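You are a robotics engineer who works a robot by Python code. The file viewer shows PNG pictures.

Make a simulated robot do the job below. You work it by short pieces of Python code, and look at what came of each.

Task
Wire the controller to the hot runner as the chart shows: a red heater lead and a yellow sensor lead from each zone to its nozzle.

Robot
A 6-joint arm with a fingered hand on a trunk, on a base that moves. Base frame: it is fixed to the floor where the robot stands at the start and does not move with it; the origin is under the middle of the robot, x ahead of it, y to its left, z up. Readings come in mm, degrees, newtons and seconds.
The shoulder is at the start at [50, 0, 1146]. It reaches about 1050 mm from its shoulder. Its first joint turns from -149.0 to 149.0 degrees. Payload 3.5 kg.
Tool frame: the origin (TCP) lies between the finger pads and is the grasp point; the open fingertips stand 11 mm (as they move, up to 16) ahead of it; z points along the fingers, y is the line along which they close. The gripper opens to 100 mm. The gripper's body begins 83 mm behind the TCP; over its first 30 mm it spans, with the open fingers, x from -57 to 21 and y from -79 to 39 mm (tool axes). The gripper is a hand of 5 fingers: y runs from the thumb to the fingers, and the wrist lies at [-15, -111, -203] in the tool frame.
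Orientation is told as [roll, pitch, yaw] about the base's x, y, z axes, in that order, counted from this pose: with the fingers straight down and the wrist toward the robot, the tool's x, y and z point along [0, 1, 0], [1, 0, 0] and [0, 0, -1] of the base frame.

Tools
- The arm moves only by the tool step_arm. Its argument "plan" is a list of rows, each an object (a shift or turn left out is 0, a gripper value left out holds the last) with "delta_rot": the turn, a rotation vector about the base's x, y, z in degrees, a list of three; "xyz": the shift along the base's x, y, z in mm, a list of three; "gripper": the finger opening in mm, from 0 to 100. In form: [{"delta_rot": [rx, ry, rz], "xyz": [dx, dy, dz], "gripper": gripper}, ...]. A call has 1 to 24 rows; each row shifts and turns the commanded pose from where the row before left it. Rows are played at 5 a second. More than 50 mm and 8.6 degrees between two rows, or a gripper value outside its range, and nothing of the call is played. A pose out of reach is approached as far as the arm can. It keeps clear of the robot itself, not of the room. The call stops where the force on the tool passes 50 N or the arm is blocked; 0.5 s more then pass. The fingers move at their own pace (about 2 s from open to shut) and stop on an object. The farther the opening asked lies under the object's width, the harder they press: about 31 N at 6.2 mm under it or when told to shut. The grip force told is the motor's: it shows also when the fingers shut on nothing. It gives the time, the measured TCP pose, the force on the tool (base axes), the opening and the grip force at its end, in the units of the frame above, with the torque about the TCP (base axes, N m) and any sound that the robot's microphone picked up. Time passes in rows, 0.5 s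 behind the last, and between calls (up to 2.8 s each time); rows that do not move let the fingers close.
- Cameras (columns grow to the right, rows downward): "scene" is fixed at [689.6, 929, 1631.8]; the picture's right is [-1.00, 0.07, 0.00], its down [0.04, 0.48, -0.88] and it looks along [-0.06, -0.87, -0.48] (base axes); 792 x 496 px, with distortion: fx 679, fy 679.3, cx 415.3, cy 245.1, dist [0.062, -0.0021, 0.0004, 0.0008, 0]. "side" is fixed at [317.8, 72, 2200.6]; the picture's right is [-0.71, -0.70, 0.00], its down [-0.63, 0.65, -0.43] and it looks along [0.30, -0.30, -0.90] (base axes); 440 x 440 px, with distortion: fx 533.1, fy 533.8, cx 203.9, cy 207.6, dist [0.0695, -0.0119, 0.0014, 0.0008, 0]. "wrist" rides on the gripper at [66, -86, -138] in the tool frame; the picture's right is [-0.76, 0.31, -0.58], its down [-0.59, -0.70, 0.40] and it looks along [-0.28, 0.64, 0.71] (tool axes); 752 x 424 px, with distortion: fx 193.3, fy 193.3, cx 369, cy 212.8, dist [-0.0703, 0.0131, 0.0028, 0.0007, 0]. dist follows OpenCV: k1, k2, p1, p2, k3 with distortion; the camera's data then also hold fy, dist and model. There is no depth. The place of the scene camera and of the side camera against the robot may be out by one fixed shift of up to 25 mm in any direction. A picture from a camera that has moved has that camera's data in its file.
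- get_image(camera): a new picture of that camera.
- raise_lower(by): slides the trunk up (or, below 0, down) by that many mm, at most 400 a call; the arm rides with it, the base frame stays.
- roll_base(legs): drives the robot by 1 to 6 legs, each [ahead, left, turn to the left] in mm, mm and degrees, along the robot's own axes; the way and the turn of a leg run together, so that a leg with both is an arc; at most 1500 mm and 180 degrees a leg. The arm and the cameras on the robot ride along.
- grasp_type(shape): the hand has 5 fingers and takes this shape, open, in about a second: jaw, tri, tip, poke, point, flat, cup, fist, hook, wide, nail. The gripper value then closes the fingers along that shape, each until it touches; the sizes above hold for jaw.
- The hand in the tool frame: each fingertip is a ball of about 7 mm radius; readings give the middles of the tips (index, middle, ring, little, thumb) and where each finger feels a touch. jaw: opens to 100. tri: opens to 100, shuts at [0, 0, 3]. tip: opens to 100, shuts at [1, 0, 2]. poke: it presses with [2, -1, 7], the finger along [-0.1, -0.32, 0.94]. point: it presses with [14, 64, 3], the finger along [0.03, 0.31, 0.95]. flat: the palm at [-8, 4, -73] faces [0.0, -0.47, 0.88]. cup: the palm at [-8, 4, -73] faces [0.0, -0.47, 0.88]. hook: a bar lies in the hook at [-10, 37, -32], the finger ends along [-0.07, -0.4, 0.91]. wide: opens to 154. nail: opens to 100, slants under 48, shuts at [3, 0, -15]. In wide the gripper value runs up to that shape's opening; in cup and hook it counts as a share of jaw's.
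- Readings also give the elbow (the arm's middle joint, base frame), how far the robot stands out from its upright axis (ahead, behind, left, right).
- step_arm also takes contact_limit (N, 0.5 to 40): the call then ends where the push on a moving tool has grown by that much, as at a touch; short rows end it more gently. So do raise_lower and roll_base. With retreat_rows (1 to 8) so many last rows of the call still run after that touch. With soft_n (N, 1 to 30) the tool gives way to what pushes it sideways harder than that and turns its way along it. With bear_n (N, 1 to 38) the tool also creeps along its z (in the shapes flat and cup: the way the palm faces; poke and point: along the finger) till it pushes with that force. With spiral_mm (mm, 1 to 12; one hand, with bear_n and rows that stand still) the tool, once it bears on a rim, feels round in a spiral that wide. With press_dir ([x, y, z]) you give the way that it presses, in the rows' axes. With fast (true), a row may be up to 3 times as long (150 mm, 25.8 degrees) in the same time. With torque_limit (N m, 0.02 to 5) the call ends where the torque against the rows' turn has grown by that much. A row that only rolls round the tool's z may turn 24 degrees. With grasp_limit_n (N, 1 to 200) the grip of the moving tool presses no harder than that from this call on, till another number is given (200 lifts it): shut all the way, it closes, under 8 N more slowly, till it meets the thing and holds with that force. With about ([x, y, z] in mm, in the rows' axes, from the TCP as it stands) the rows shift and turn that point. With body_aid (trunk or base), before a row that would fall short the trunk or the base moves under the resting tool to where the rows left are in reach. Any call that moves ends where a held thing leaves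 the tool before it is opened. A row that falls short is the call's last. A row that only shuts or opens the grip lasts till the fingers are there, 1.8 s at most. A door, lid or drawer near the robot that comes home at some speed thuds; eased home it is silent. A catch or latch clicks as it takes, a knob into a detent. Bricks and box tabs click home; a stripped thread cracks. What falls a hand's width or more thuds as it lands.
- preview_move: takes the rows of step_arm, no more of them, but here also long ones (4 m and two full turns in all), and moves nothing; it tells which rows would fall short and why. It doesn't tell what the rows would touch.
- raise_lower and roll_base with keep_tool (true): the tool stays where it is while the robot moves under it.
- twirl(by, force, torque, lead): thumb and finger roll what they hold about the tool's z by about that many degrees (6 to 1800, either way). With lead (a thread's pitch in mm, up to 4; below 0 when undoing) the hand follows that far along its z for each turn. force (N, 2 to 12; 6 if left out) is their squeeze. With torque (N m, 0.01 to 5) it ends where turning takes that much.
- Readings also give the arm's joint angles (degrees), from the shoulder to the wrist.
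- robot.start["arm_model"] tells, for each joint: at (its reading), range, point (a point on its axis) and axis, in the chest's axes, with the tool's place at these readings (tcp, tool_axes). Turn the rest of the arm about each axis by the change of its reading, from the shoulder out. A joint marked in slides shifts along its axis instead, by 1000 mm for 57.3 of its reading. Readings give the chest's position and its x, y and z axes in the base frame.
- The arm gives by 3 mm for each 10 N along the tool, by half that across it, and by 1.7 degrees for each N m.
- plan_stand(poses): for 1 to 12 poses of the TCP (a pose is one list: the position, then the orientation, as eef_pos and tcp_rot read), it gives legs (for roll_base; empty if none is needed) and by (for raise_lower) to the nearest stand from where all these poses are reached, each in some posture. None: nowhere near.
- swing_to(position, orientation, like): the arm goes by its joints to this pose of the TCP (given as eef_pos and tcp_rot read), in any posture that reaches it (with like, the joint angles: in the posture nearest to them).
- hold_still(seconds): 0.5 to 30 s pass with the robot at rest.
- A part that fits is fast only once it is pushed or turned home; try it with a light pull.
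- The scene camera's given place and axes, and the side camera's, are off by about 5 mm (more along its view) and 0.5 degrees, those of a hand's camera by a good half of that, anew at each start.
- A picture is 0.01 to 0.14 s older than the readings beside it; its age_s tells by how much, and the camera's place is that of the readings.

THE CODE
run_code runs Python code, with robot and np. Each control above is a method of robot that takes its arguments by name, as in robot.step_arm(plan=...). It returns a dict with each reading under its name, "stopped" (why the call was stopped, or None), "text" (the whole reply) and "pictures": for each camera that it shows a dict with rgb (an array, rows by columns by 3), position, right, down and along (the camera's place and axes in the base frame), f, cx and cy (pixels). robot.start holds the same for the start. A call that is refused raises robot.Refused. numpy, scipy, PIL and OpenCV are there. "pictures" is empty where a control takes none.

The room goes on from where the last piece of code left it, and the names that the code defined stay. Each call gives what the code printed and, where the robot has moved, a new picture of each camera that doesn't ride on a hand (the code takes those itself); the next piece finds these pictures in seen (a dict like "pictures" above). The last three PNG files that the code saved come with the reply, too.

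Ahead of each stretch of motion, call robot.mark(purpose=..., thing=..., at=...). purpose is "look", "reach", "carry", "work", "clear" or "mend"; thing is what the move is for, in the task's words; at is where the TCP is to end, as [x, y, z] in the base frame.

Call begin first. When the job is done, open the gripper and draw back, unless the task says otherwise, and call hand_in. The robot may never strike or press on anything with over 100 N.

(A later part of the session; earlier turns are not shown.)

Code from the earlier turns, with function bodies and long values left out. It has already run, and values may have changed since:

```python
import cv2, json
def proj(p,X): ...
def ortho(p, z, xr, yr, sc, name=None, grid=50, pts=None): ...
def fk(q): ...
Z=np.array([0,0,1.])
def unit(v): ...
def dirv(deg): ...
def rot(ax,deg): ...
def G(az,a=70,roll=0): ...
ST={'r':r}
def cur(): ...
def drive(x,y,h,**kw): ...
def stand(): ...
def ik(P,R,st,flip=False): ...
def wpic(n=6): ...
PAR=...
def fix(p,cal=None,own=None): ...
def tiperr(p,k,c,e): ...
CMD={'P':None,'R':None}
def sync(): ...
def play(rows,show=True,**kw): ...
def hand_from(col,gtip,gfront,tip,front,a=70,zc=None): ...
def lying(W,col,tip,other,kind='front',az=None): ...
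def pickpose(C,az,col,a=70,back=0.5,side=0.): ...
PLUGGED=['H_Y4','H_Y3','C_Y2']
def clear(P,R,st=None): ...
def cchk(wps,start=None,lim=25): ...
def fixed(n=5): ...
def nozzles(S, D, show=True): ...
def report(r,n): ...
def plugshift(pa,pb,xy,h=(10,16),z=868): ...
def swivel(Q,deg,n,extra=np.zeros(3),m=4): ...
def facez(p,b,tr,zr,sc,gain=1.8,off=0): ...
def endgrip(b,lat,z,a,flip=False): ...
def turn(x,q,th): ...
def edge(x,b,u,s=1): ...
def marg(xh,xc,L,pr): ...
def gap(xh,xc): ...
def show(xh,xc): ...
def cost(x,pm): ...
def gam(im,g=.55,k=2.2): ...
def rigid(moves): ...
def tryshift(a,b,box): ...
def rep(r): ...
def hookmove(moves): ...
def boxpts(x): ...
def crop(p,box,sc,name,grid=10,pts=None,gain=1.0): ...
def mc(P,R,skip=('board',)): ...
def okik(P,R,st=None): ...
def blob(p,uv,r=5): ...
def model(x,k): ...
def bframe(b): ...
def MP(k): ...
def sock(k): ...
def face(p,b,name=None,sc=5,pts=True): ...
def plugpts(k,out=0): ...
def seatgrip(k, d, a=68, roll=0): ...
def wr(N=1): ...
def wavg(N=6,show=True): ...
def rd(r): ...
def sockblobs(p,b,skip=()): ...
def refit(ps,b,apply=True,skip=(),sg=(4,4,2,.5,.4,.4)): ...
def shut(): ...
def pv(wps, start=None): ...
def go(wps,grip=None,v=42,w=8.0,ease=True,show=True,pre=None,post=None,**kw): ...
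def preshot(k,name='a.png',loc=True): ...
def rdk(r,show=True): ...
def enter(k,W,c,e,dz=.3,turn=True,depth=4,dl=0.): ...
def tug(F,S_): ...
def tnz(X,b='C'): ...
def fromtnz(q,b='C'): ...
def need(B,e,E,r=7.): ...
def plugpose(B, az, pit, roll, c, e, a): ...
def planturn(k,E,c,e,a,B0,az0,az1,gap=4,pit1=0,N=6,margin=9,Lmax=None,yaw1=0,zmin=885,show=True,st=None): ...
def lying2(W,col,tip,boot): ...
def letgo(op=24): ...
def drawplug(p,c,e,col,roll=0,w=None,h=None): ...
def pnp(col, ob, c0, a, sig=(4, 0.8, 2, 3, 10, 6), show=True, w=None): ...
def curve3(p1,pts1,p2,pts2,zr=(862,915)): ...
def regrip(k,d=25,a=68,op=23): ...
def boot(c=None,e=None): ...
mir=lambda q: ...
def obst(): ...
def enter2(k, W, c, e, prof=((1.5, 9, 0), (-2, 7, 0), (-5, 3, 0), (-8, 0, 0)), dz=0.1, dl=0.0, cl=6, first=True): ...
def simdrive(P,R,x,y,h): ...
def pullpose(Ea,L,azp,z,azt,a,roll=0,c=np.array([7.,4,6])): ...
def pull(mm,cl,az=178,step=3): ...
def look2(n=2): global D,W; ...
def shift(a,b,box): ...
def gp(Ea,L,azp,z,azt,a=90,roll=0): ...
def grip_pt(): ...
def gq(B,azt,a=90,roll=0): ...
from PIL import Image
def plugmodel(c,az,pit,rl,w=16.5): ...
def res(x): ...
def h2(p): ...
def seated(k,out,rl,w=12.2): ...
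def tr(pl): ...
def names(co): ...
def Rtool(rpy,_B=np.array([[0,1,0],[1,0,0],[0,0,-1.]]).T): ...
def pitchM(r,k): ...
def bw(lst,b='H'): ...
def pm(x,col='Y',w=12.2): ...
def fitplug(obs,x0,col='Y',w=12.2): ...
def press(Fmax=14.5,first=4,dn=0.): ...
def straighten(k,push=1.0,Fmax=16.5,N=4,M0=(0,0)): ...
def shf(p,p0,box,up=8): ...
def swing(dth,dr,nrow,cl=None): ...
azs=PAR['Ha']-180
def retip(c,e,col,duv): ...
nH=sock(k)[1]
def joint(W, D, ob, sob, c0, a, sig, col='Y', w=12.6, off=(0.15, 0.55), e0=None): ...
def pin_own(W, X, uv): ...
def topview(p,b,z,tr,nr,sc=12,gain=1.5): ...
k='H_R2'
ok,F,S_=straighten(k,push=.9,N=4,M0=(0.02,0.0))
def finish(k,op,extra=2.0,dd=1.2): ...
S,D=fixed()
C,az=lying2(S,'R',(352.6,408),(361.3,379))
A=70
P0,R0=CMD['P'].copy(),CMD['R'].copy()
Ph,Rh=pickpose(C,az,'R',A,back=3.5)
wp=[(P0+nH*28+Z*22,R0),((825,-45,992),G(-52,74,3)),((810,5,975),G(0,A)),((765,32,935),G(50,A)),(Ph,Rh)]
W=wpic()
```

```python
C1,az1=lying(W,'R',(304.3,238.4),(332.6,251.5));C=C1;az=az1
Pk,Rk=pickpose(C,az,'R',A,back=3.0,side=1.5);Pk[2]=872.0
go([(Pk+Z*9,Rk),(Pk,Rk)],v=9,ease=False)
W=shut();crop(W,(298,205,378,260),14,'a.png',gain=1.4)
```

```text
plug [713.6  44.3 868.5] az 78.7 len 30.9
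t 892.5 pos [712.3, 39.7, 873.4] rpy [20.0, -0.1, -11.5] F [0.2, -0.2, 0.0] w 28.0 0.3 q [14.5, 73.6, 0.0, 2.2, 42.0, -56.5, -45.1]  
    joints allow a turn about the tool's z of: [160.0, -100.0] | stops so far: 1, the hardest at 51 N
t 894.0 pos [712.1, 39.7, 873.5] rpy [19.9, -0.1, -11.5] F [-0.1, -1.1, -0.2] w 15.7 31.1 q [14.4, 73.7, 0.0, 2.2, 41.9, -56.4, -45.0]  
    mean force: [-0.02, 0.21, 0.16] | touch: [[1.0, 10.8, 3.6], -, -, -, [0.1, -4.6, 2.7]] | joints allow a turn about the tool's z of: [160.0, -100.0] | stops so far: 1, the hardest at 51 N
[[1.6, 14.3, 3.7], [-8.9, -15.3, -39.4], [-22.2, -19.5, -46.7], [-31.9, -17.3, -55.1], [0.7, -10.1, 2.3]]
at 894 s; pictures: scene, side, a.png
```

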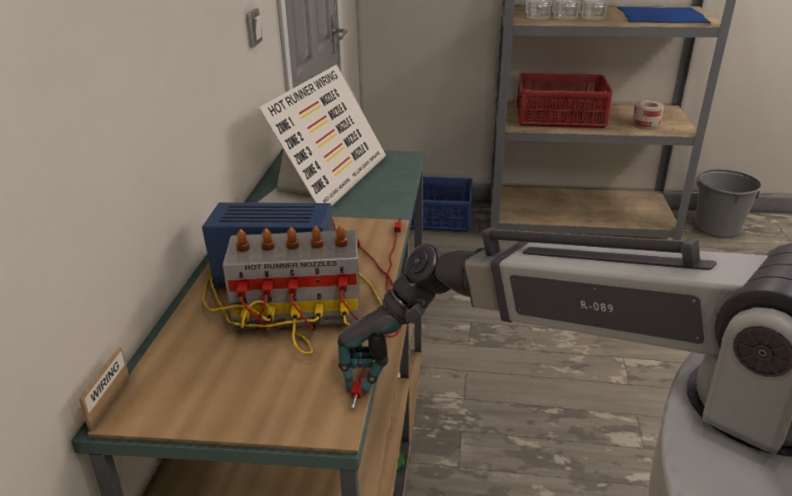

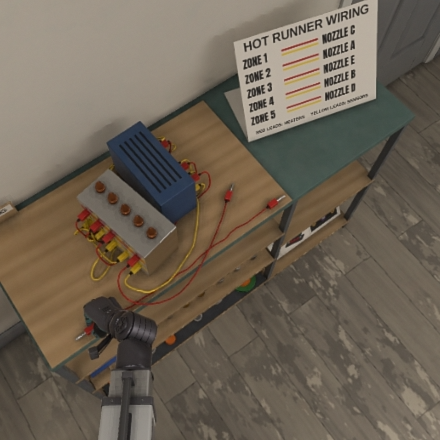

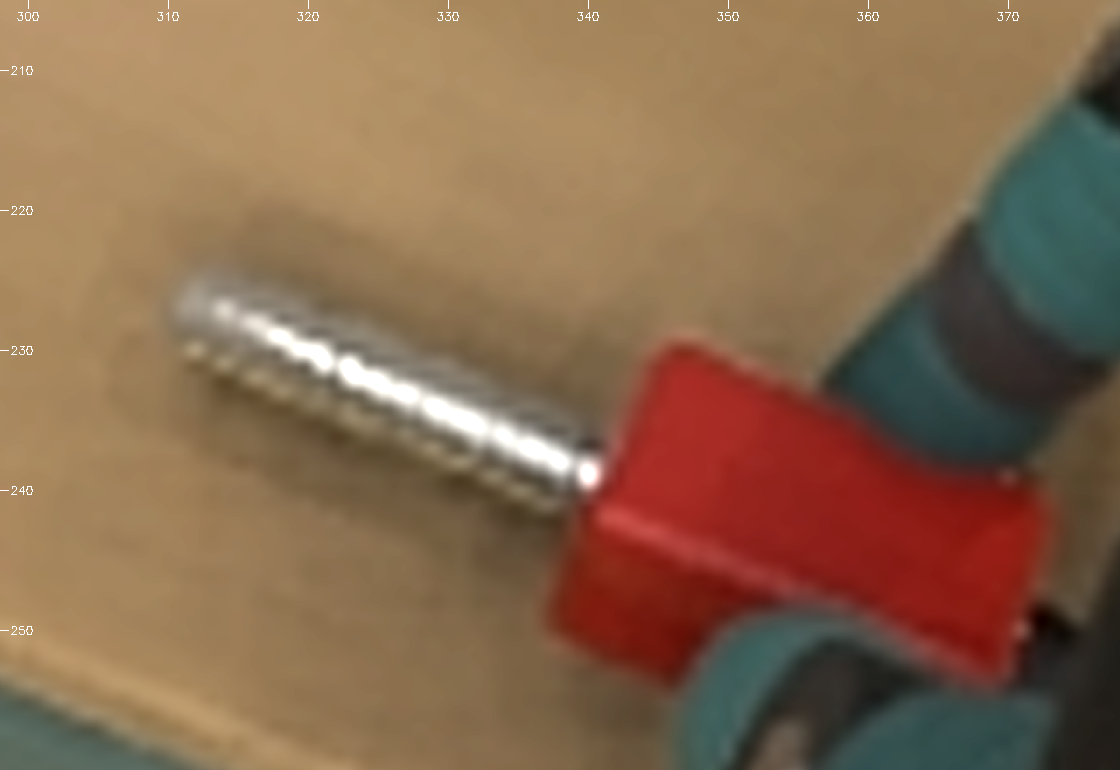

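```python
GT=(310.2,226.2);GF=(341.5,239.2)
HC,HE=hand_from('R',GT,GF,GT,GF,A)
c2,e2,rl2=pnp('R',{0:(346,228.5),2:(340.7,241.3),3:(336.7,249.6),4:(373.8,240.6),6:(369.5,253.7),8:GT},HC,A)
HC=.65*HC+.35*c2;HE=unit(.65*HE+.35*e2);print(HC,HE,tnz(boot(),'H'))
k='H_R3'
lst=[((100,170,897),74,0,0),((62,160,930),40,0,0),((42,140,956),-6,0,0),((42,112,968),-48,0,1),((45,90,966),-75,0,2),((45.3,72.5,963.3),azs,0,3)]
wp=bw(lst)
for (q_,az_,pit,rl_),(P,R) in zip(lst,wp):
    B=fromtnz(q_,'H');d=R@HE;cl=clear(P,R)
    print(q_,az_,'tip',tnz(B+d*66.5,'H').round(),{j:(round(v[0]),v[1]) for j,v in cl.items() if v[0]<25},ik(P,R,stand()).round())
cchk(wp)
```

```text
c0 [2.6 3.1 5.7] len 30.6 finger mid y 2.1000000000000005
fwd,lat,up,yaw,pitch [-0.1 -0.2  0.1 -2.5  0.2] res [ 0.4  0.1 -0.7 -0.1] c [2.8 2.5 4.9] tip [44.2  0.6 19.8]
fwd,lat,up,yaw,pitch,roll [ 0.1  0.3 -1.2 -2.4  1.3  5.3] sd [0.2 0.6 1.1 1.  1.7 2.5] res [-0.  -0.9 -1.1  0.2 -1.   1.5  0.5 -0.9  0.7  0.8  0.5 -0.3] c [2.5 2.9 6.1] tip [44.2  1.  20.2]
[2.7 2.6 5.4] [ 0.9 -0.   0.3] [112.8 172.2 869.2]
(100, 170, 897) 74 tip [ 79. 233. 897.] {} [ 12.  77. 506.  38. -53. -34.]
(62, 160, 930) 40 tip [  9. 201. 930.] {} [  3.  80. 496.   4. -39.  24.]
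(42, 140, 956) -6 tip [-24. 131. 956.] {} [ -7.  84. 552. -36. -61.  93.]
(42, 112, 968) -48 tip [ -1.  61. 968.] {} [ -8.  86. 648. -40. -90. 126.]
(45, 90, 966) -75 tip [ 30.  25. 966.] {} [  -5.   87.  711.  -35. -104.  146.]
(45.3, 72.5, 963.3) -87.8478650069033 tip [ 45.   6. 963.] {'H_R4': (23, 'pip'), 'H_R2': (12, 'thumb')} [  -3.   87.  741.  -31. -109.  155.]
rows 23 ok min [  -8.5   73.7  495.2  -40.6 -109.5  -45. ] max [ 14.3  86.6 741.1  42.  -39.4 155. ]
clearance {'board': (17, 'thumb', 0), 'H_R2': (12, 'thumb', 23), 'H_R4': (23, 'pip', 23)}
at 894 s; pictures: none, as the robot has not moved
```

```python
robot.mark(purpose='carry',thing='red heater plug of zone 5 to nozzle D',at=wp[-1][0].tolist())
r=go(wp,v=38,w=7.8)
W=preshot(k);tiperr(W,k,HC,HE);print(tnz(boot(),'H'))
S,D=fixed();ortho(fix(D),865,(560,900),(-600,120),1.9,'b.png')
X,n=sock(k);crop(W,(298,205,378,260),14,'c.png',gain=1.7,grid=5,pts=list(proj(fix(W),X)))
```

```text
t 899.0 pos [788.0, -94.9, 966.1] rpy [19.3, 3.1, 179.7] F [-0.6, 0.5, -0.3] w 15.7 31.1 q [-2.5, 86.5, 0.0, 15.0, -31.3, -109.2, 155.2]  
    touch: [[0.5, 9.7, 3.1], -, -, -, [-0.2, -6.5, 1.5]] | joints allow a turn about the tool's z of: [20.0, -320.0] | stops so far: 1, the hardest at 51 N
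own [0.17, 0.01, -0.0, 0.16, 0.01, 0.23] corr 0.77
[[1.6, 14.3, 3.7], [-7.8, -16.3, -48.0], [-22.9, -19.0, -55.0], [-31.1, -17.1, -62.1], [0.7, -10.1, 2.3]]
H_R3 tip: right -2.40 up -0.56 gap 4.20 | axis right -0.1 up -0.1 deg
[ 43.8  71.5 961.8]
at 899 s; pictures: scene, side, a.png, b.png, c.png
```

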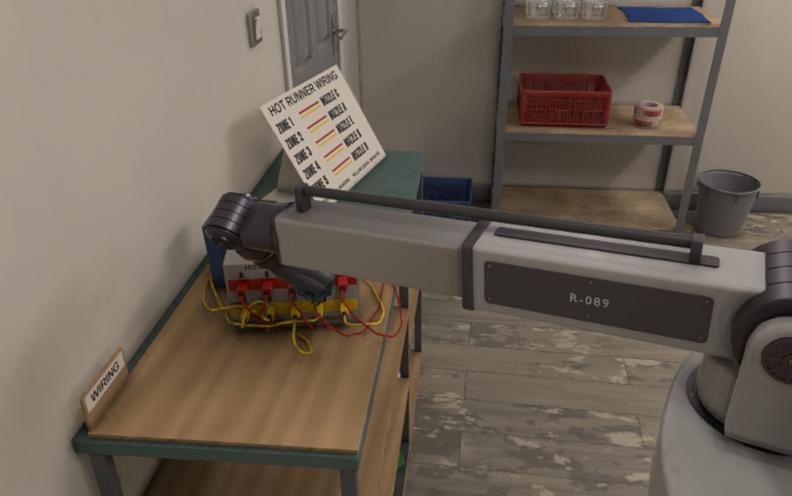

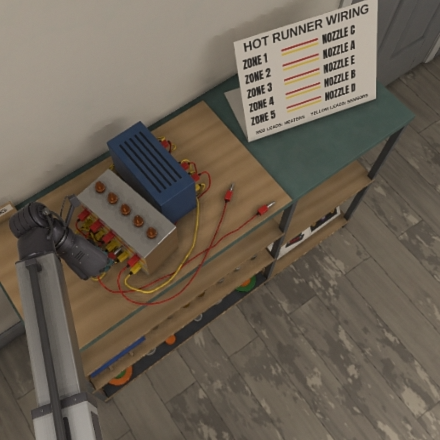

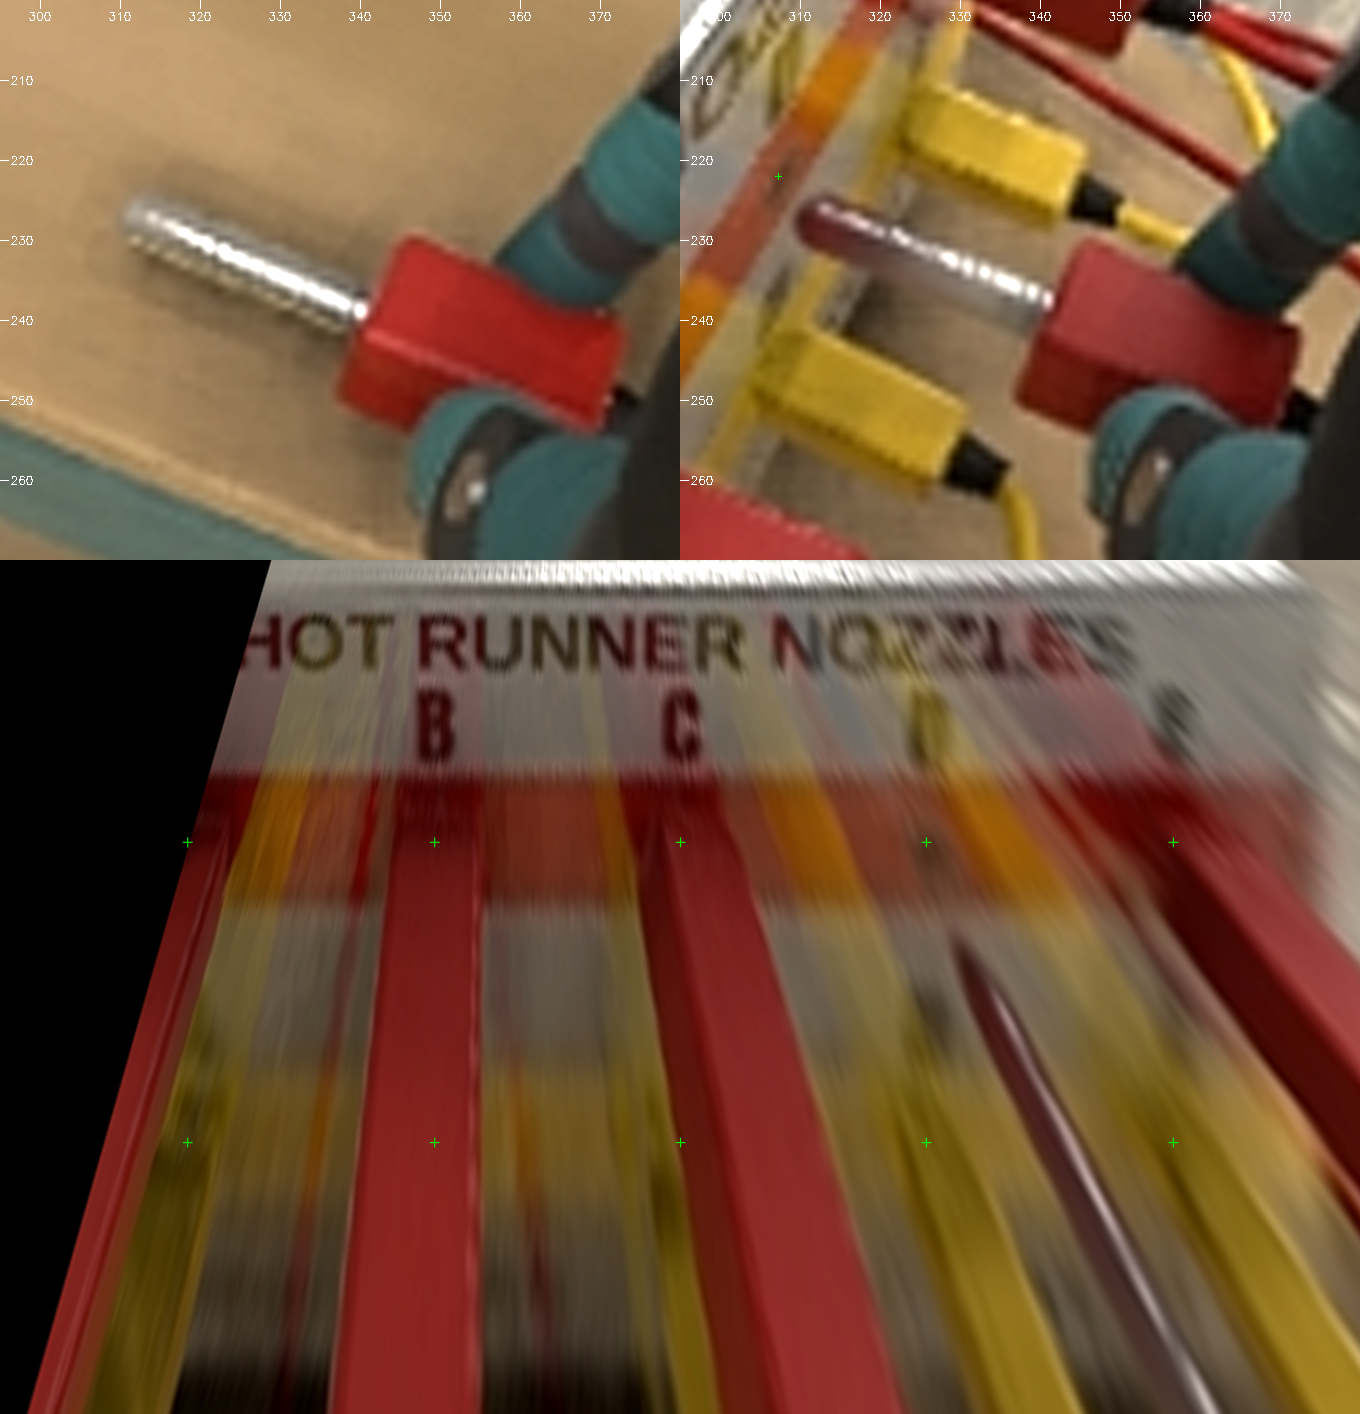

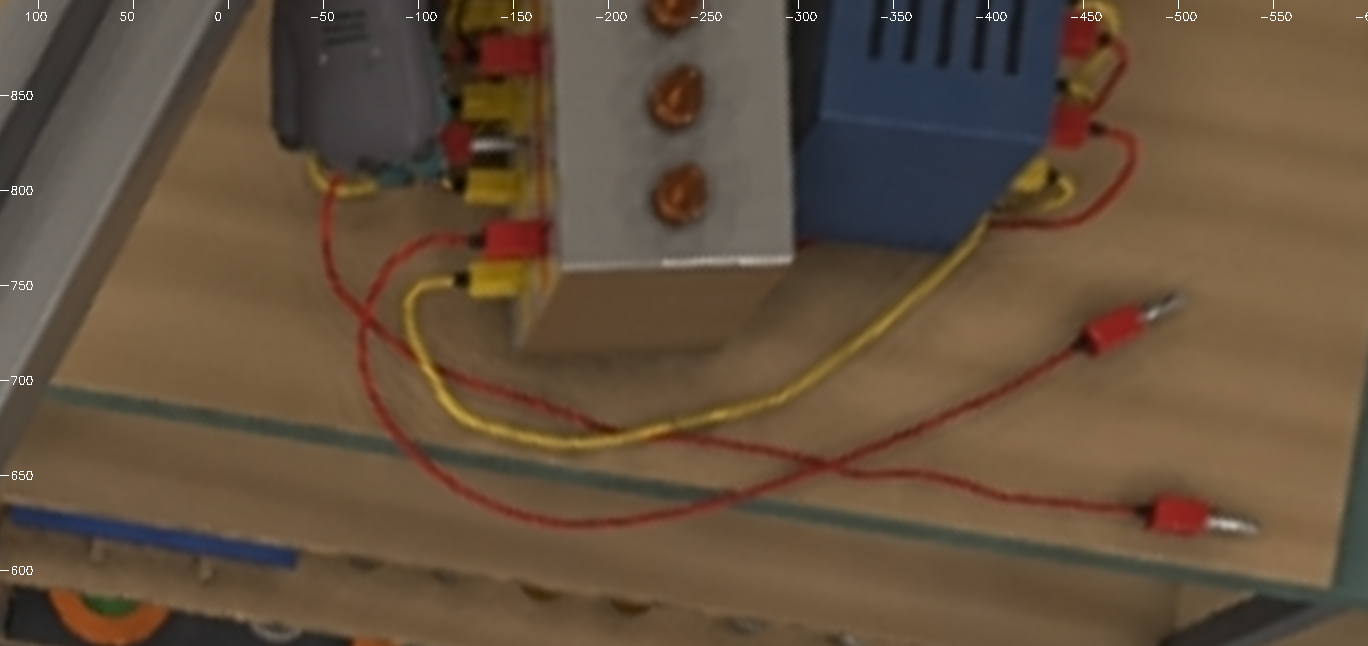

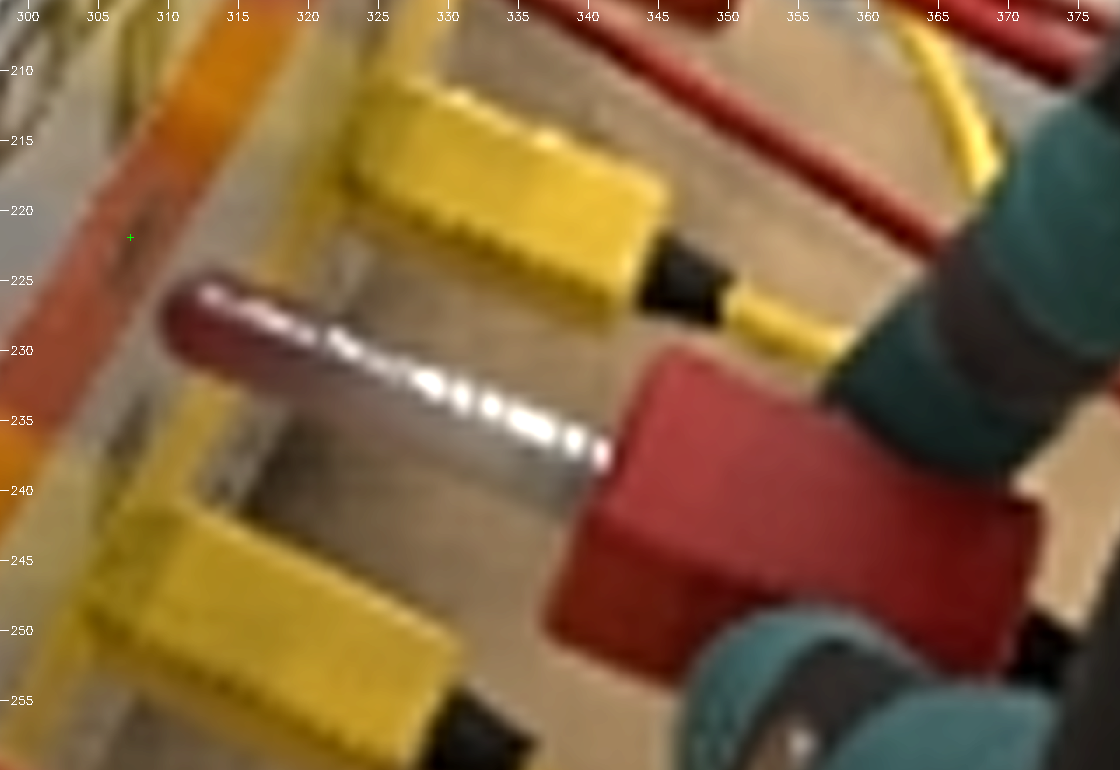

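```python
HC,HE=retip(HC,HE,'R',(-.4,.5))
ok=enter(k,W,HC,HE,dz=.1,dl=.2,depth=7)
if ok:
    ok,F,S_=press(Fmax=12.5)
    if not ok: ok,F,S_=straighten(k,push=.9,N=4,M0=(0.01,0.0))
print(ok,ST['r']['grasp_force'])
W2=wpic();crop(W2,(298,205,388,270),12,'a.png',gain=1.7,grid=5)
```

```text
tip shift up,lat,fwd [-0.4 -0.4  0.1]
H_R3 tip: right -2.82 up -0.93 gap 4.08 | axis right -0.6 up -0.6 deg
depth 7.9 axial -0.2 side 0.0 up 0.0 yaw@pin 0.030 tips [1.6, 14.3, 3.7] [0.7, -10.1, 2.3] [] 
depth 29.7 axial 1.6 side 2.2 up -0.1 yaw@pin 0.041 tips [1.5, 14.7, 4.3] [0.5, -9.2, 2.0] ['heard: snap'] STOP
True 31.2
at 903 s; pictures: scene, side, a.png
```

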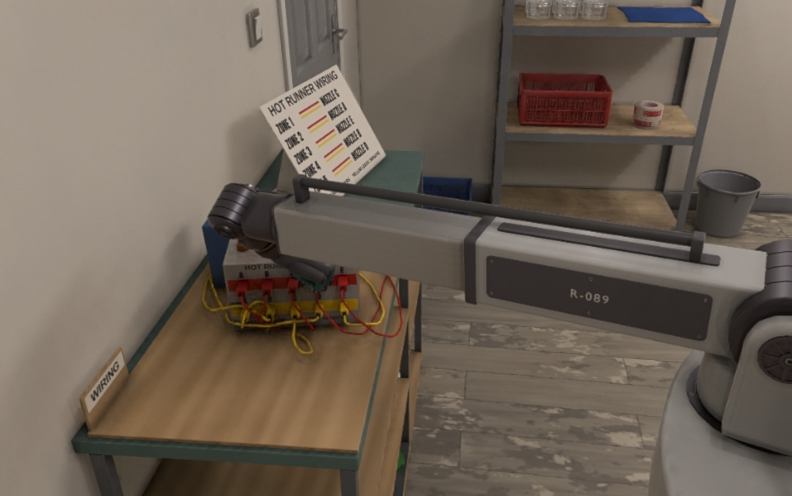

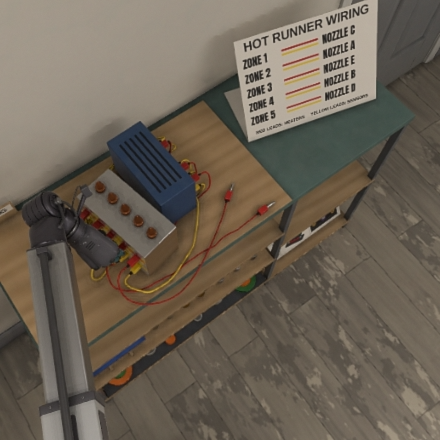

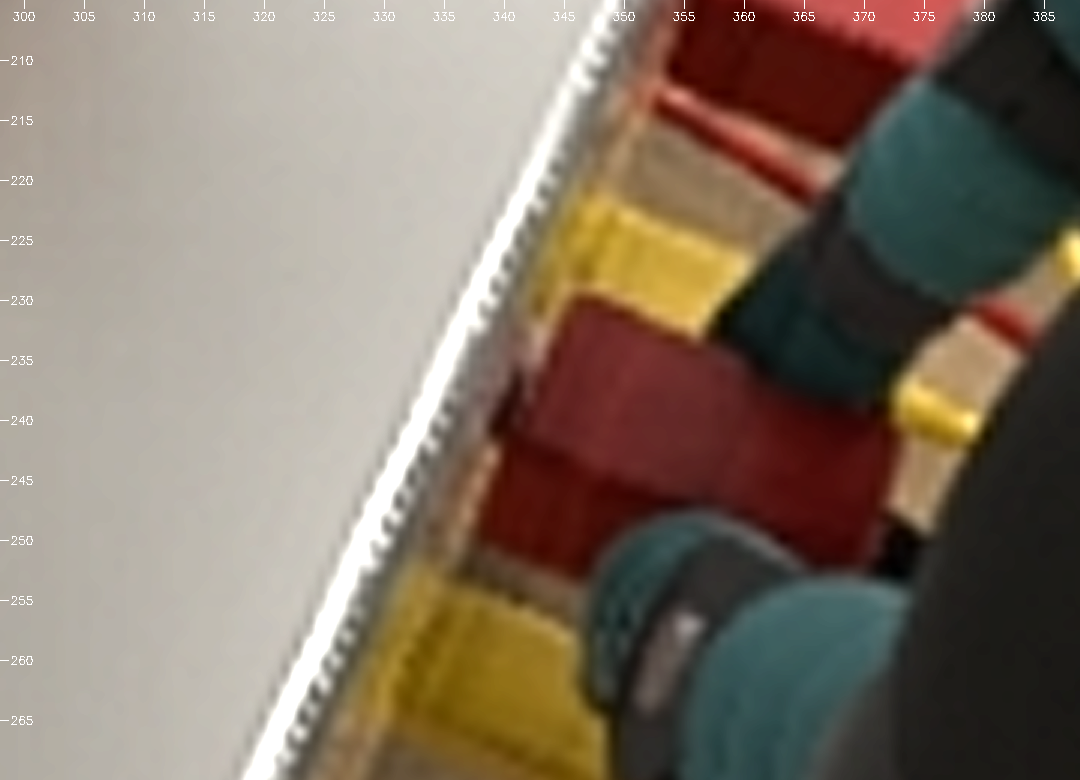

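```python
I=ST['ins'];n,y=I['n'],I['y']
r=play([{'xyz':(-n*2.7-y*.9).tolist()}]*2,show=False);rdk(r)
print(finish(k,26,extra=2.2,dd=2.0),ST['r']['force'])
W=wpic(8);W['own']=np.array([.5,.1,.3,.1,0,.1])
a=topview(W,'H',971,(-110,110),(-10,45),6,1.8);b=topview(W,'H',914,(-110,110),(-10,45),6,1.8)
Image.fromarray(np.vstack([a,b])).save('a.png');print(tnz(fix(W)['position'],'H'))
crop(W,(200,160,420,424),4.5,'b.png',gain=1.6)
```

```text
depth 30.3 axial 12.8 side 6.4 up -1.4 yaw@pin 0.053 tips [1.5, 14.7, 4.3] [-1.6, -9.1, 0.8] [] 
depth 30.6 axial 13.5 side 7.0 up -0.9 yaw@pin 0.039 tips [1.5, 14.7, 4.3] [-1.6, -9.1, 0.8] [] 
depth 28.3 axial -3.9 side -1.0 up -0.3 yaw@pin 0.024 tips [0.9, 14.3, 3.4] [1.9, -10.0, 1.8] [] 
True [-0.4, -0.7, 0.9]
[ -32.7    6.2 1122.6]
at 906 s; pictures: scene, side, a.png, b.png
```

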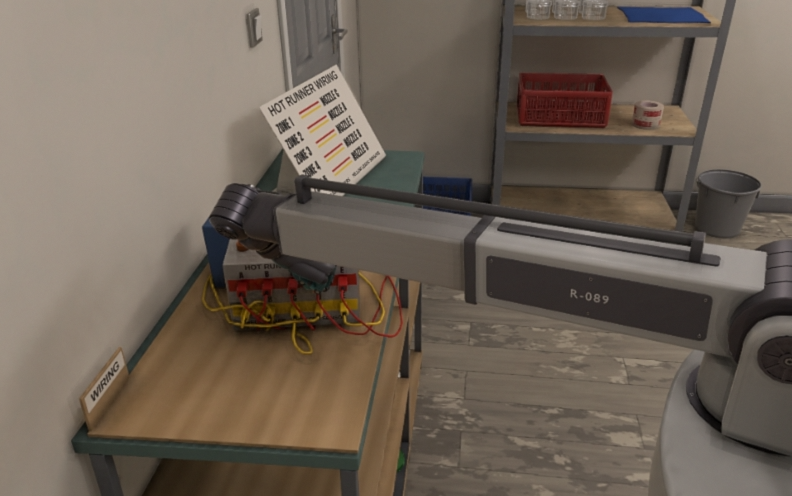

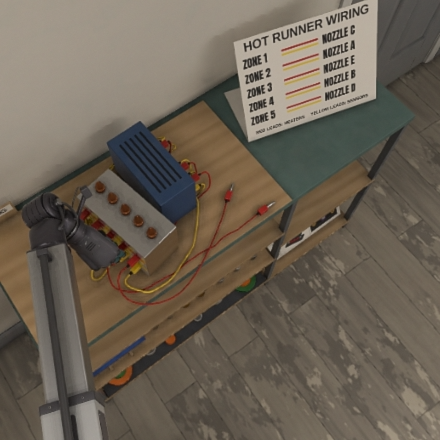

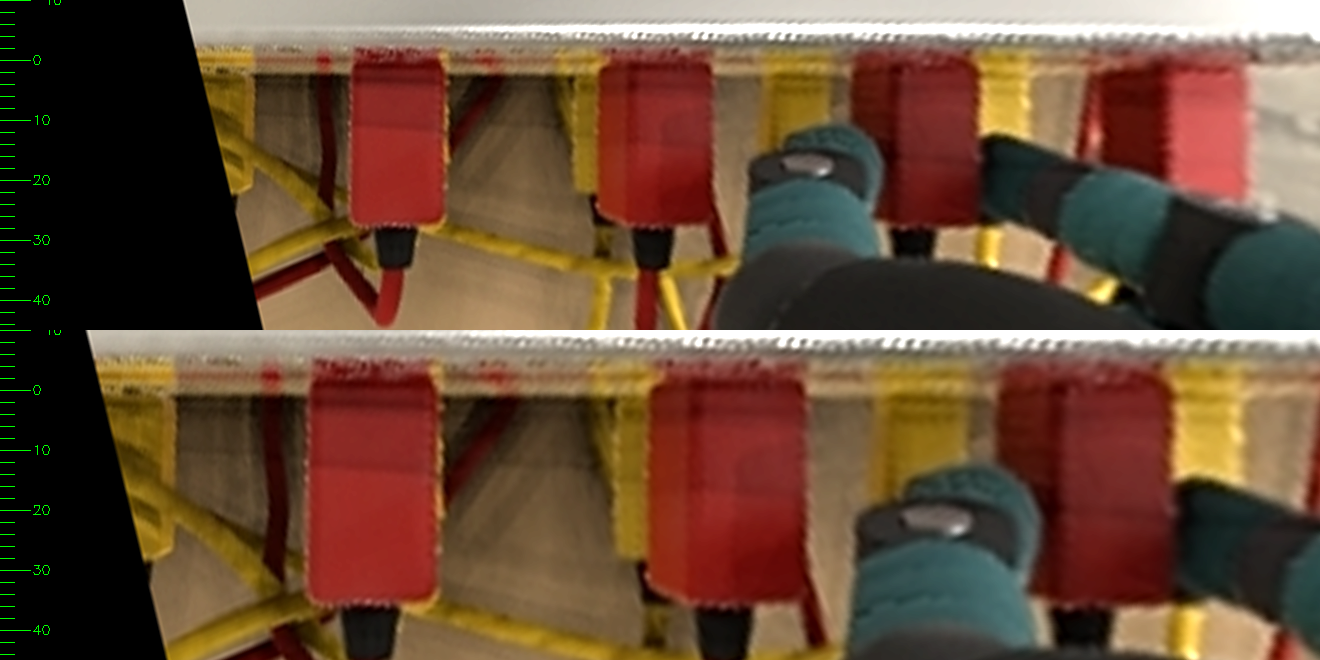

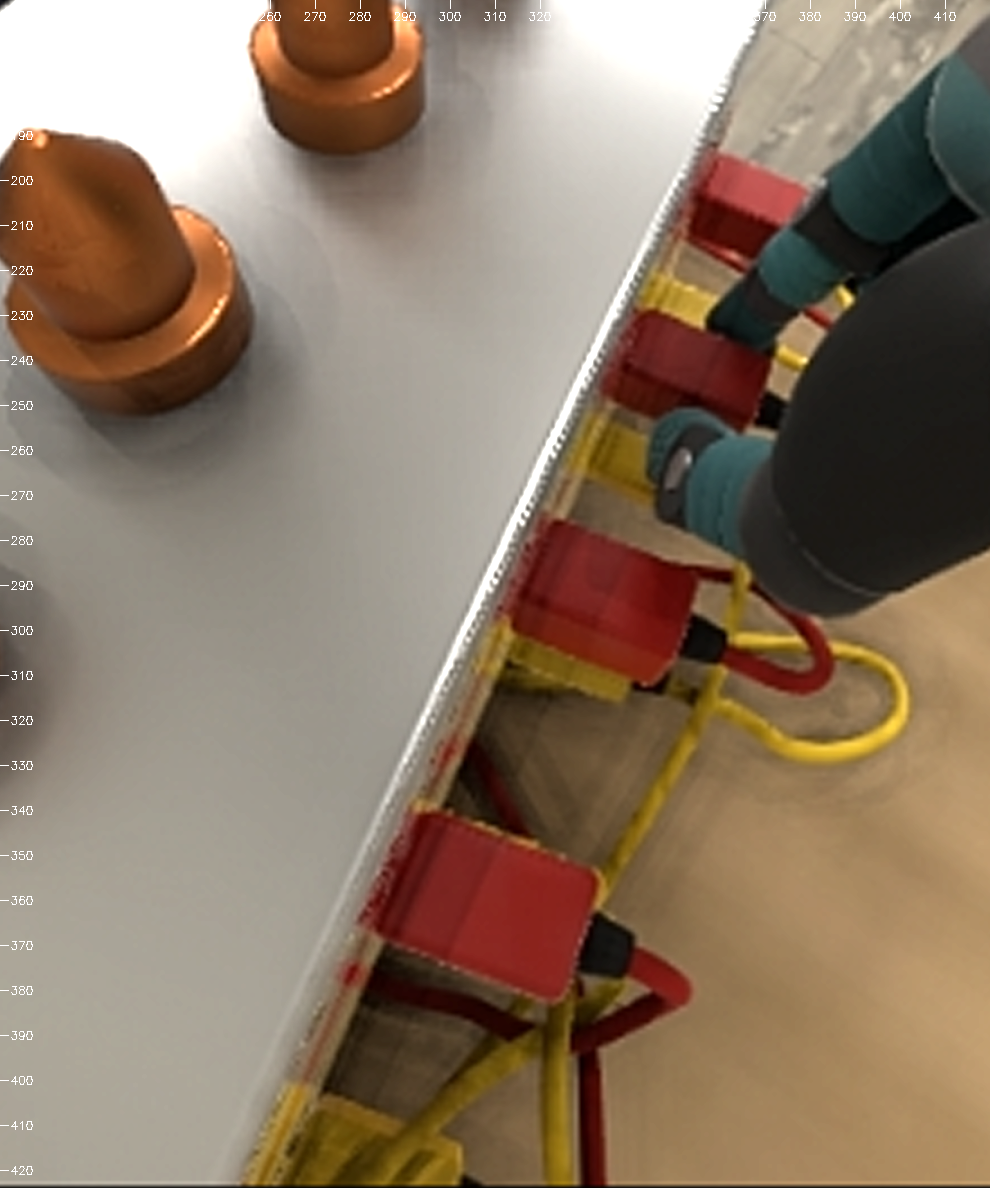

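```python
S,D=fixed();crop(D,(205,170,300,235),12,'a.png',gain=1.3,grid=5)
stC=(332,152,-62.5,stand()[3]);A=72
P0,R0=CMD['P'].copy(),CMD['R'].copy()
wp=[(P0+nH*28+Z*24,R0),((810,-35,1050),G(-65,A,2)),((846,50,1110),G(-30,A))]
cchk(wp,lim=30);Pn,Rn=simdrive(np.array(wp[-1][0],float),wp[-1][1],332,152,-62.5)
print(ik(Pn,Rn,stC),ik(np.array([728,-466,872.]),G(-62,A),stC),clear(np.array([728,-466,872.]),G(-62,A),stC))
print({j:(v[0].round(),v[2]) for j,v in obst().items() if j in ('chart','noz','C','H')})
```

```text
rows 10 ok min [ -16.9   86.7  626.   -40.5 -110.1  108.3] max [ -0.7  98.7 756.2 -32.2 -93.  154.3]
clearance {'H': (14, 'thumb', 0), 'H_R4': (11, 'pip', 0), 'H_R2': (4, 'thumb', 0), 'H_R3': (12, 'thumb', 0)}
end [ 724. -457. 1110.] az -62.0 {}
[-16.9  98.7 626.  -40.5 -93.  108.3] [-16.5  77.2 643.9 -41.8 -76.3 122. ] {'H': (np.float64(29.484513031685765), 'boom'), 'noz': (np.float64(4.403871152693931), 'boom'), 'H_Y4': (np.float64(151.93205954015292), 'boom'), 'H_Y2': (np.float64(184.24427203301983), 'boom'), 'H_Y0': (np.float64(228.76943957665765), 'j6'), 'H_Y1': (np.float64(210.34558062362024), 'boom'), 'H_R1': (np.float64(178.28446477233578), 'boom'), 'H_R4': (np.float64(106.09981549483953), 'boom'), 'H_R0': (np.float64(204.5261975989649), 'j6'), 'H_Y3': (np.float64(163.99055765456424), 'boom'), 'H_R2': (np.float64(147.43846333683626), 'boom'), 'H_R3': (np.float64(122.97504275089275), 'boom'), 'C': (np.float64(-17.785806475630096), 'wrist'), 'C_Y2': (np.float64(106.70580134240878), 'thumb'), 'C_Y4': (np.float64(165.70795301824913), 'cam'), 'C_Y3': (np.float64(133.31398170627412), 'cam'), 'C_Y0': (np.float64(24.731486032216004), 'thumb'), 'C_Y1': (np.float64(63.41256085861471), 'thumb'), 'C_R0': (np.float64(2.7453236484008237), 'wrist'), 'C_R1': (np.float64(42.48380404705599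), 'wrist'), 'C_R3': (np.float64(97.43858708290013), 'cam'), 'chart': (np.float64(187.9848212128616), 'thumb'), 'wall': (np.float64(217.41657922448502), 'cam'), 'sign': (np.float64(416.174032061803), 'j6'), 'board': (np.float64(16.074864738802262), 'thumb'), 'loopR3': (np.float64(16.731907780930282), 'wrist'), 'loopR2': (np.float64(52.86201618649189), 'wrist'), 'loopR1': (np.float64(93.94357326807098), 'cam')}
{'H': (array([ 833., -201.,  934.]), array([119. ,  54.3,  75. ])), 'noz': (array([ 833., -201., 1030.]), array([103,  13,  28])), 'C': (array([ 892., -331.,  934.]), array([119. ,  54.3,  75. ])), 'chart': (array([ 786., -860.,  989.]), array([209, 152,   3]))}
at 906 s; pictures: a.png
```

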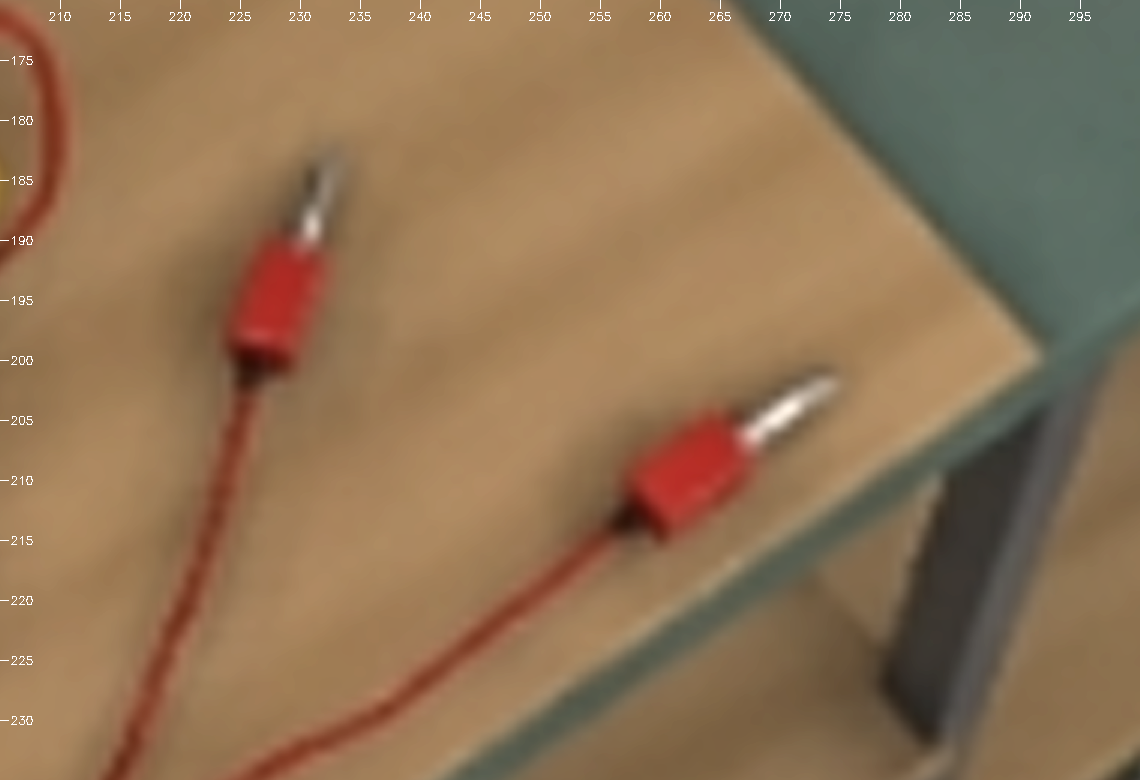

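```python
C4,az4=lying2(D,'R',(233.3,182.3),(225.3,202.7));C5,az5=lying2(D,'R',(275,201.3),(255.8,214.2))
C4s=lying2(S,'R',(0,0),(1,1)) if False else None
def show(P,R,st,lim=22): return {j:(round(v[0]),v[1]) for j,v in clear(P,R,st).items() if v[0]<lim and j!='board'},ik(P,R,st).round()[[2,4,5]]
for A_ in (72,80,86):
  for daz in (0,-8):
    for rl in (0,6,12):
      Pk,Rk=pickpose(C4,az4+daz,'R',A_,back=3);Pk[2]=872;Rk=rot(dirv(az4),rl)@Rk
      print(A_,daz,rl,*show(Pk,Rk,stC))
for A_ in (72,80):
    Pk,Rk=pickpose(C5,az5,'R',A_,back=3);Pk[2]=872;print('R5',A_,*show(Pk,Rk,stC))
azc=PAR['Ca']+180
for A_ in (72,80,86):
  Pk,Rk=pickpose(C4,az4,'R',A_,back=3);Pk[2]=872;hc=Rk.T@(C4-Pk);he=Rk.T@dirv(az4)
  for kk in ('C_R2','C_R4'):
    for rl in (0,8):
      X,n=sock(kk);o=[]
      for g in (5,-35):
        P,R,_=plugpose(X+n*(g+66.5),azc,0,rl,hc,he,A_);o+=show(P,R,stC,14)
      print(A_,kk,rl,*o)
```

```text
plug [ 724.7 -463.5  868.5] az -65.8 len 68.2 boot [-164.   75.  868.]
plug [ 627.6 -497.9  868.5] az -99.8 len 67.3 boot [-243.  117.  868.]
72 0 0 {'noz': (2, 'boom'), 'C': (-20, 'wrist'), 'C_R0': (4, 'wrist'), 'loopR3': (18, 'wrist')} [644. -79. 125.]
72 0 6 {'noz': (19, 'boom'), 'C': (-8, 'wrist'), 'C_R0': (16, 'wrist')} [636. -76. 124.]
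72 0 12 {'C': (2, 'wrist')} [628. -74. 122.]
72 -8 0 {'noz': (5, 'boom'), 'C': (-19, 'wrist'), 'C_R0': (-5, 'wrist'), 'loopR3': (12, 'wrist')} [663. -85. 131.]
72 -8 6 {'noz': (19, 'boom'), 'C': (-11, 'wrist'), 'C_R0': (6, 'wrist'), 'loopR3': (21, 'wrist')} [654. -82. 130.]
72 -8 12 {'C': (-2, 'wrist'), 'C_R0': (18, 'wrist')} [645. -79. 128.]
80 0 0 {'noz': (17, 'boom'), 'C': (-11, 'wrist'), 'C_R0': (0, 'wrist'), 'loopR3': (16, 'wrist')} [667. -85. 118.]
80 0 6 {'C': (-2, 'wrist'), 'C_R0': (13, 'wrist')} [659. -82. 117.]
80 0 12 {'C': (10, 'wrist')} [651. -80. 115.]
80 -8 0 {'noz': (16, 'boom'), 'C': (-8, 'wrist'), 'C_R0': (-4, 'wrist'), 'loopR3': (11, 'wrist')} [684. -90. 124.]
80 -8 6 {'C': (2, 'wrist'), 'C_R0': (6, 'wrist'), 'loopR3': (21, 'wrist')} [675. -87. 123.]
80 -8 12 {'C': (14, 'wrist'), 'C_R0': (18, 'wrist')} [668. -85. 121.]
86 0 0 {'C': (-1, 'wrist'), 'C_R0': (-1, 'wrist'), 'loopR3': (14, 'wrist')} [686. -89. 114.]
86 0 6 {'C': (10, 'wrist'), 'C_R0': (11, 'wrist')} [677. -87. 112.]
86 0 12 {'C': (22, 'wrist')} [670. -85. 110.]
86 -8 0 {'C': (5, 'wrist'), 'C_R0': (-1, 'wrist'), 'loopR3': (13, 'wrist')} [702. -94. 120.]
86 -8 6 {'C': (16, 'wrist'), 'C_R0': (9, 'wrist'), 'loopR3': (22, 'wrist')} [693. -92. 118.]
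86 -8 12 {'C_R0': (21, 'wrist')} [686. -89. 116.]
R5 72 {} [687. -96. 144.]
R5 80 {} [ 704. -100.  138.]
72 C_R2 0 {'C_R1': (11, 'thumb')} [734. -76. -51.] {'C': (7, 'thumb'), 'C_R1': (2, 'thumb'), 'C_R3': (11, 'pip')} [704. -74. -49.]
72 C_R2 8 {'C_R1': (13, 'thumb')} [751. -80. -45.] {'C': (7, 'thumb'), 'C_R1': (7, 'thumb'), 'C_R3': (6, 'pip')} [722. -78. -43.]
72 C_R4 0 {'C_R3': (11, 'thumb')} [795. -72. -46.] {'C': (7, 'thumb'), 'C_R3': (2, 'thumb')} [768. -71. -45.]
72 C_R4 8 {'C_R3': (13, 'thumb')} [814. -77. -41.] {'C': (7, 'thumb'), 'C_R3': (7, 'thumb')} [787. -76. -39.]
80 C_R2 0 {'C_R1': (9, 'thumb')} [713. -70. -53.] {'C': (3, 'pip'), 'C_R1': (3, 'thumb'), 'C_R3': (13, 'pip')} [684. -69. -51.]
80 C_R2 8 {'C_R1': (12, 'thumb')} [732. -75. -47.] {'C': (3, 'pip'), 'C_R1': (7, 'thumb'), 'C_R3': (8, 'pip')} [703. -74. -45.]
80 C_R4 0 {'C_R3': (9, 'thumb')} [776. -67. -48.] {'C': (3, 'pip'), 'C_R3': (3, 'thumb')} [749. -66. -46.]
80 C_R4 8 {'C_R3': (12, 'thumb')} [797. -73. -43.] {'C': (4, 'pip'), 'C_R3': (7, 'thumb')} [770. -72. -41.]
86 C_R2 0 {'C_R1': (8, 'thumb')} [697. -66. -54.] {'C': (0, 'pip'), 'C_R1': (3, 'thumb')} [669. -65. -52.]
86 C_R2 8 {'C_R1': (11, 'thumb'), 'C_R3': (13, 'pip')} [717. -71. -49.] {'C': (0, 'pip'), 'C_R1': (7, 'thumb'), 'C_R3': (9, 'pip')} [689. -70. -46.]
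86 C_R4 0 {'C_R3': (8, 'thumb')} [762. -63. -49.] {'C': (0, 'pip'), 'C_R3': (3, 'thumb')} [735. -62. -47.]
86 C_R4 8 {'C_R3': (11, 'thumb')} [783. -69. -44.] {'C': (2, 'thumb'), 'C_R3': (7, 'thumb')} [758. -68. -42.]
at 906 s; pictures: none, as the robot has not moved
```

```python
A=81
wp=[(P0+nH*28+Z*24,R0),((810,-35,1050),G(-68,75,5)),((836,40,1110),G(-37,A,12))]
assert cchk(wp,lim=30);simdrive(np.array(wp[-1][0],float),wp[-1][1],332,152,-62.5)
r=go(wp,grip=25)
robot.mark(purpose='reach',thing='red heater plug of nozzle E, controller end',at=[723,-460,875])
r=drive(332,152,-62.5);sync()
W=wpic();Image.fromarray(cv2.resize(np.clip(W['rgb']*1.3,0,255).astype(np.uint8),None,fx=2,fy=2,interpolation=cv2.INTER_CUBIC)).save('w.png')
```

```text
rows 9 ok min [ -11.5   86.7  652.3  -33.1 -110.1  106.9] max [  -0.7  100.9  756.2  -26.8 -100.6  154.3]
clearance {'H': (14, 'thumb', 0), 'H_R4': (11, 'pip', 0), 'H_R2': (4, 'thumb', 0), 'H_R3': (12, 'thumb', 0)}
end [ 710. -460. 1110.] az -71.0 {}
t 908.7 pos [834.2, 40.5, 1107.9] rpy [8.8, 11.9, -127.0] F [0.0, 0.1, -0.2] w 24.2 0.1 q [-11.2, 100.8, 0.0, 9.8, -26.7, -100.6, 106.7]  
    joints allow a turn about the tool's z of: [30.0, -230.0] | stops so far: 1, the hardest at 51 N
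t 910.7 pos [712.9, -455.7, 1110.0] rpy [8.9, 12.0, -159.1] F [0.0, -0.2, 0.8] w 24.2 0.1 q [-11.2, 100.8, 0.0, 9.8, -26.7, -100.7, 106.7]  
    stops so far: 1, the hardest at 51 N
base (334.4, 152.6, -62.18702288773343, 1202.9)
at 911 s; pictures: scene, side, w.png
```

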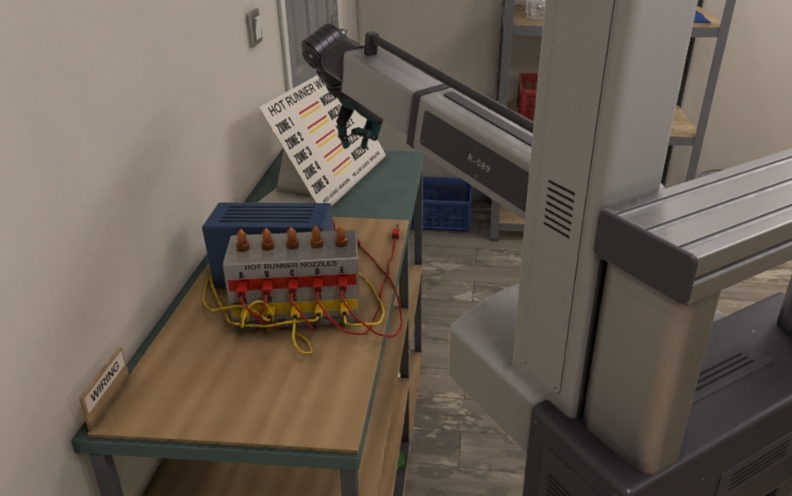

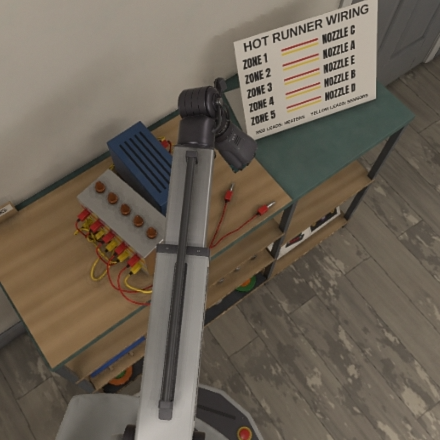

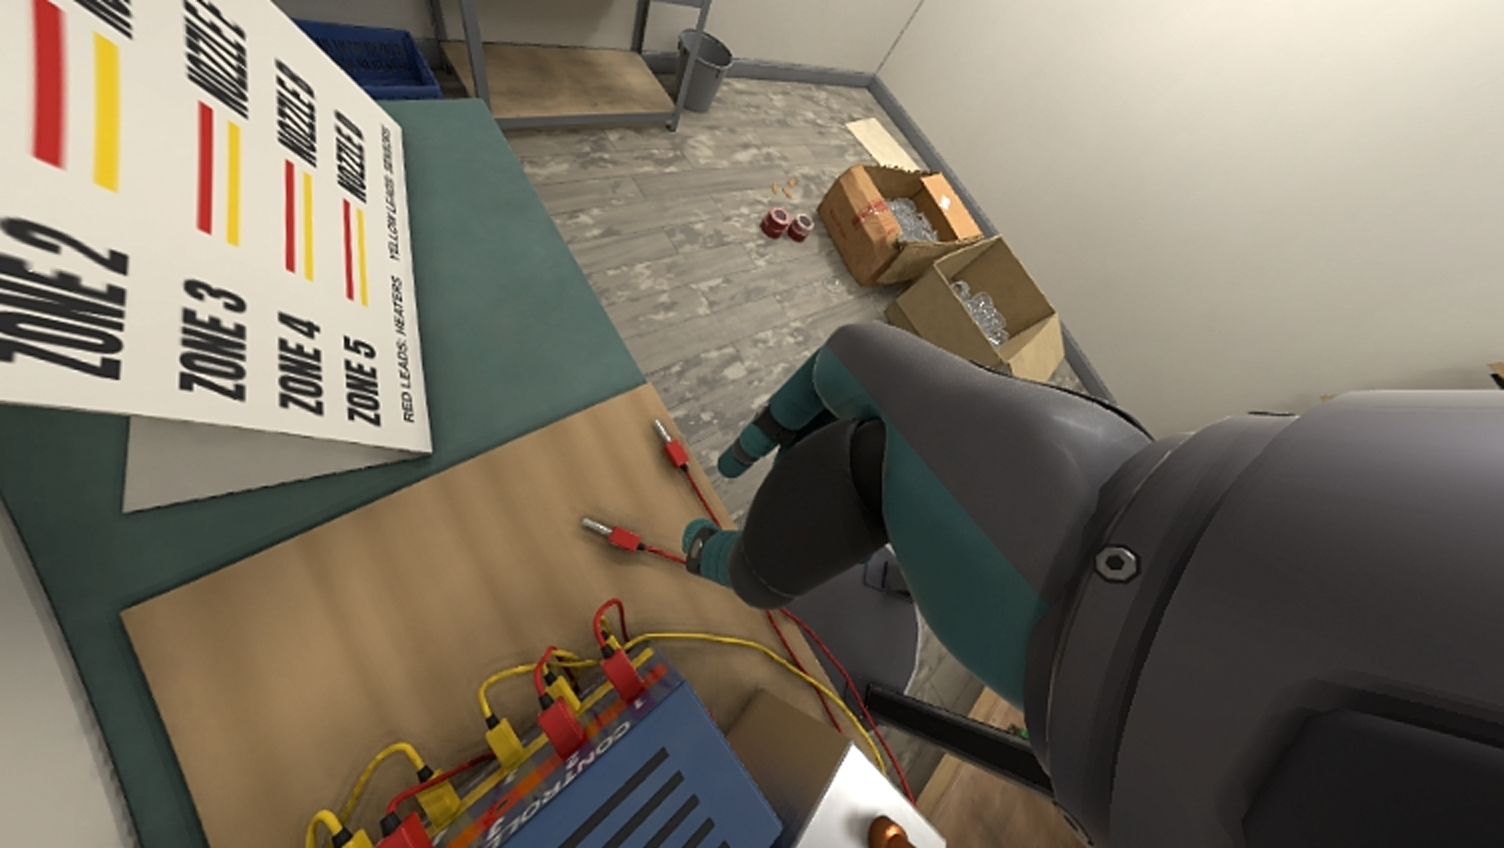

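```python
pts=[fromtnz((t_,n_,1007.7),'C') for t_ in (-119,) for n_ in (0,-108.5)]+[MP('C_R%d'%i)+sock('C_R0')[1]*36.5 for i in (0,1,3)]+[MP('C_Y%d'%i)+sock('C_R0')[1]*36.5 for i in range(5)]+[MP('C_R2'),MP('C_R4')]
crop(W,(140,280,420,424),5,'a.png',gain=1.4,pts=list(proj(fix(W),np.array(pts))))
crop(W,(280,200,360,290),11,'b.png',gain=1.3,grid=5)
```

```text
at 911 s; pictures: a.png, b.png
```

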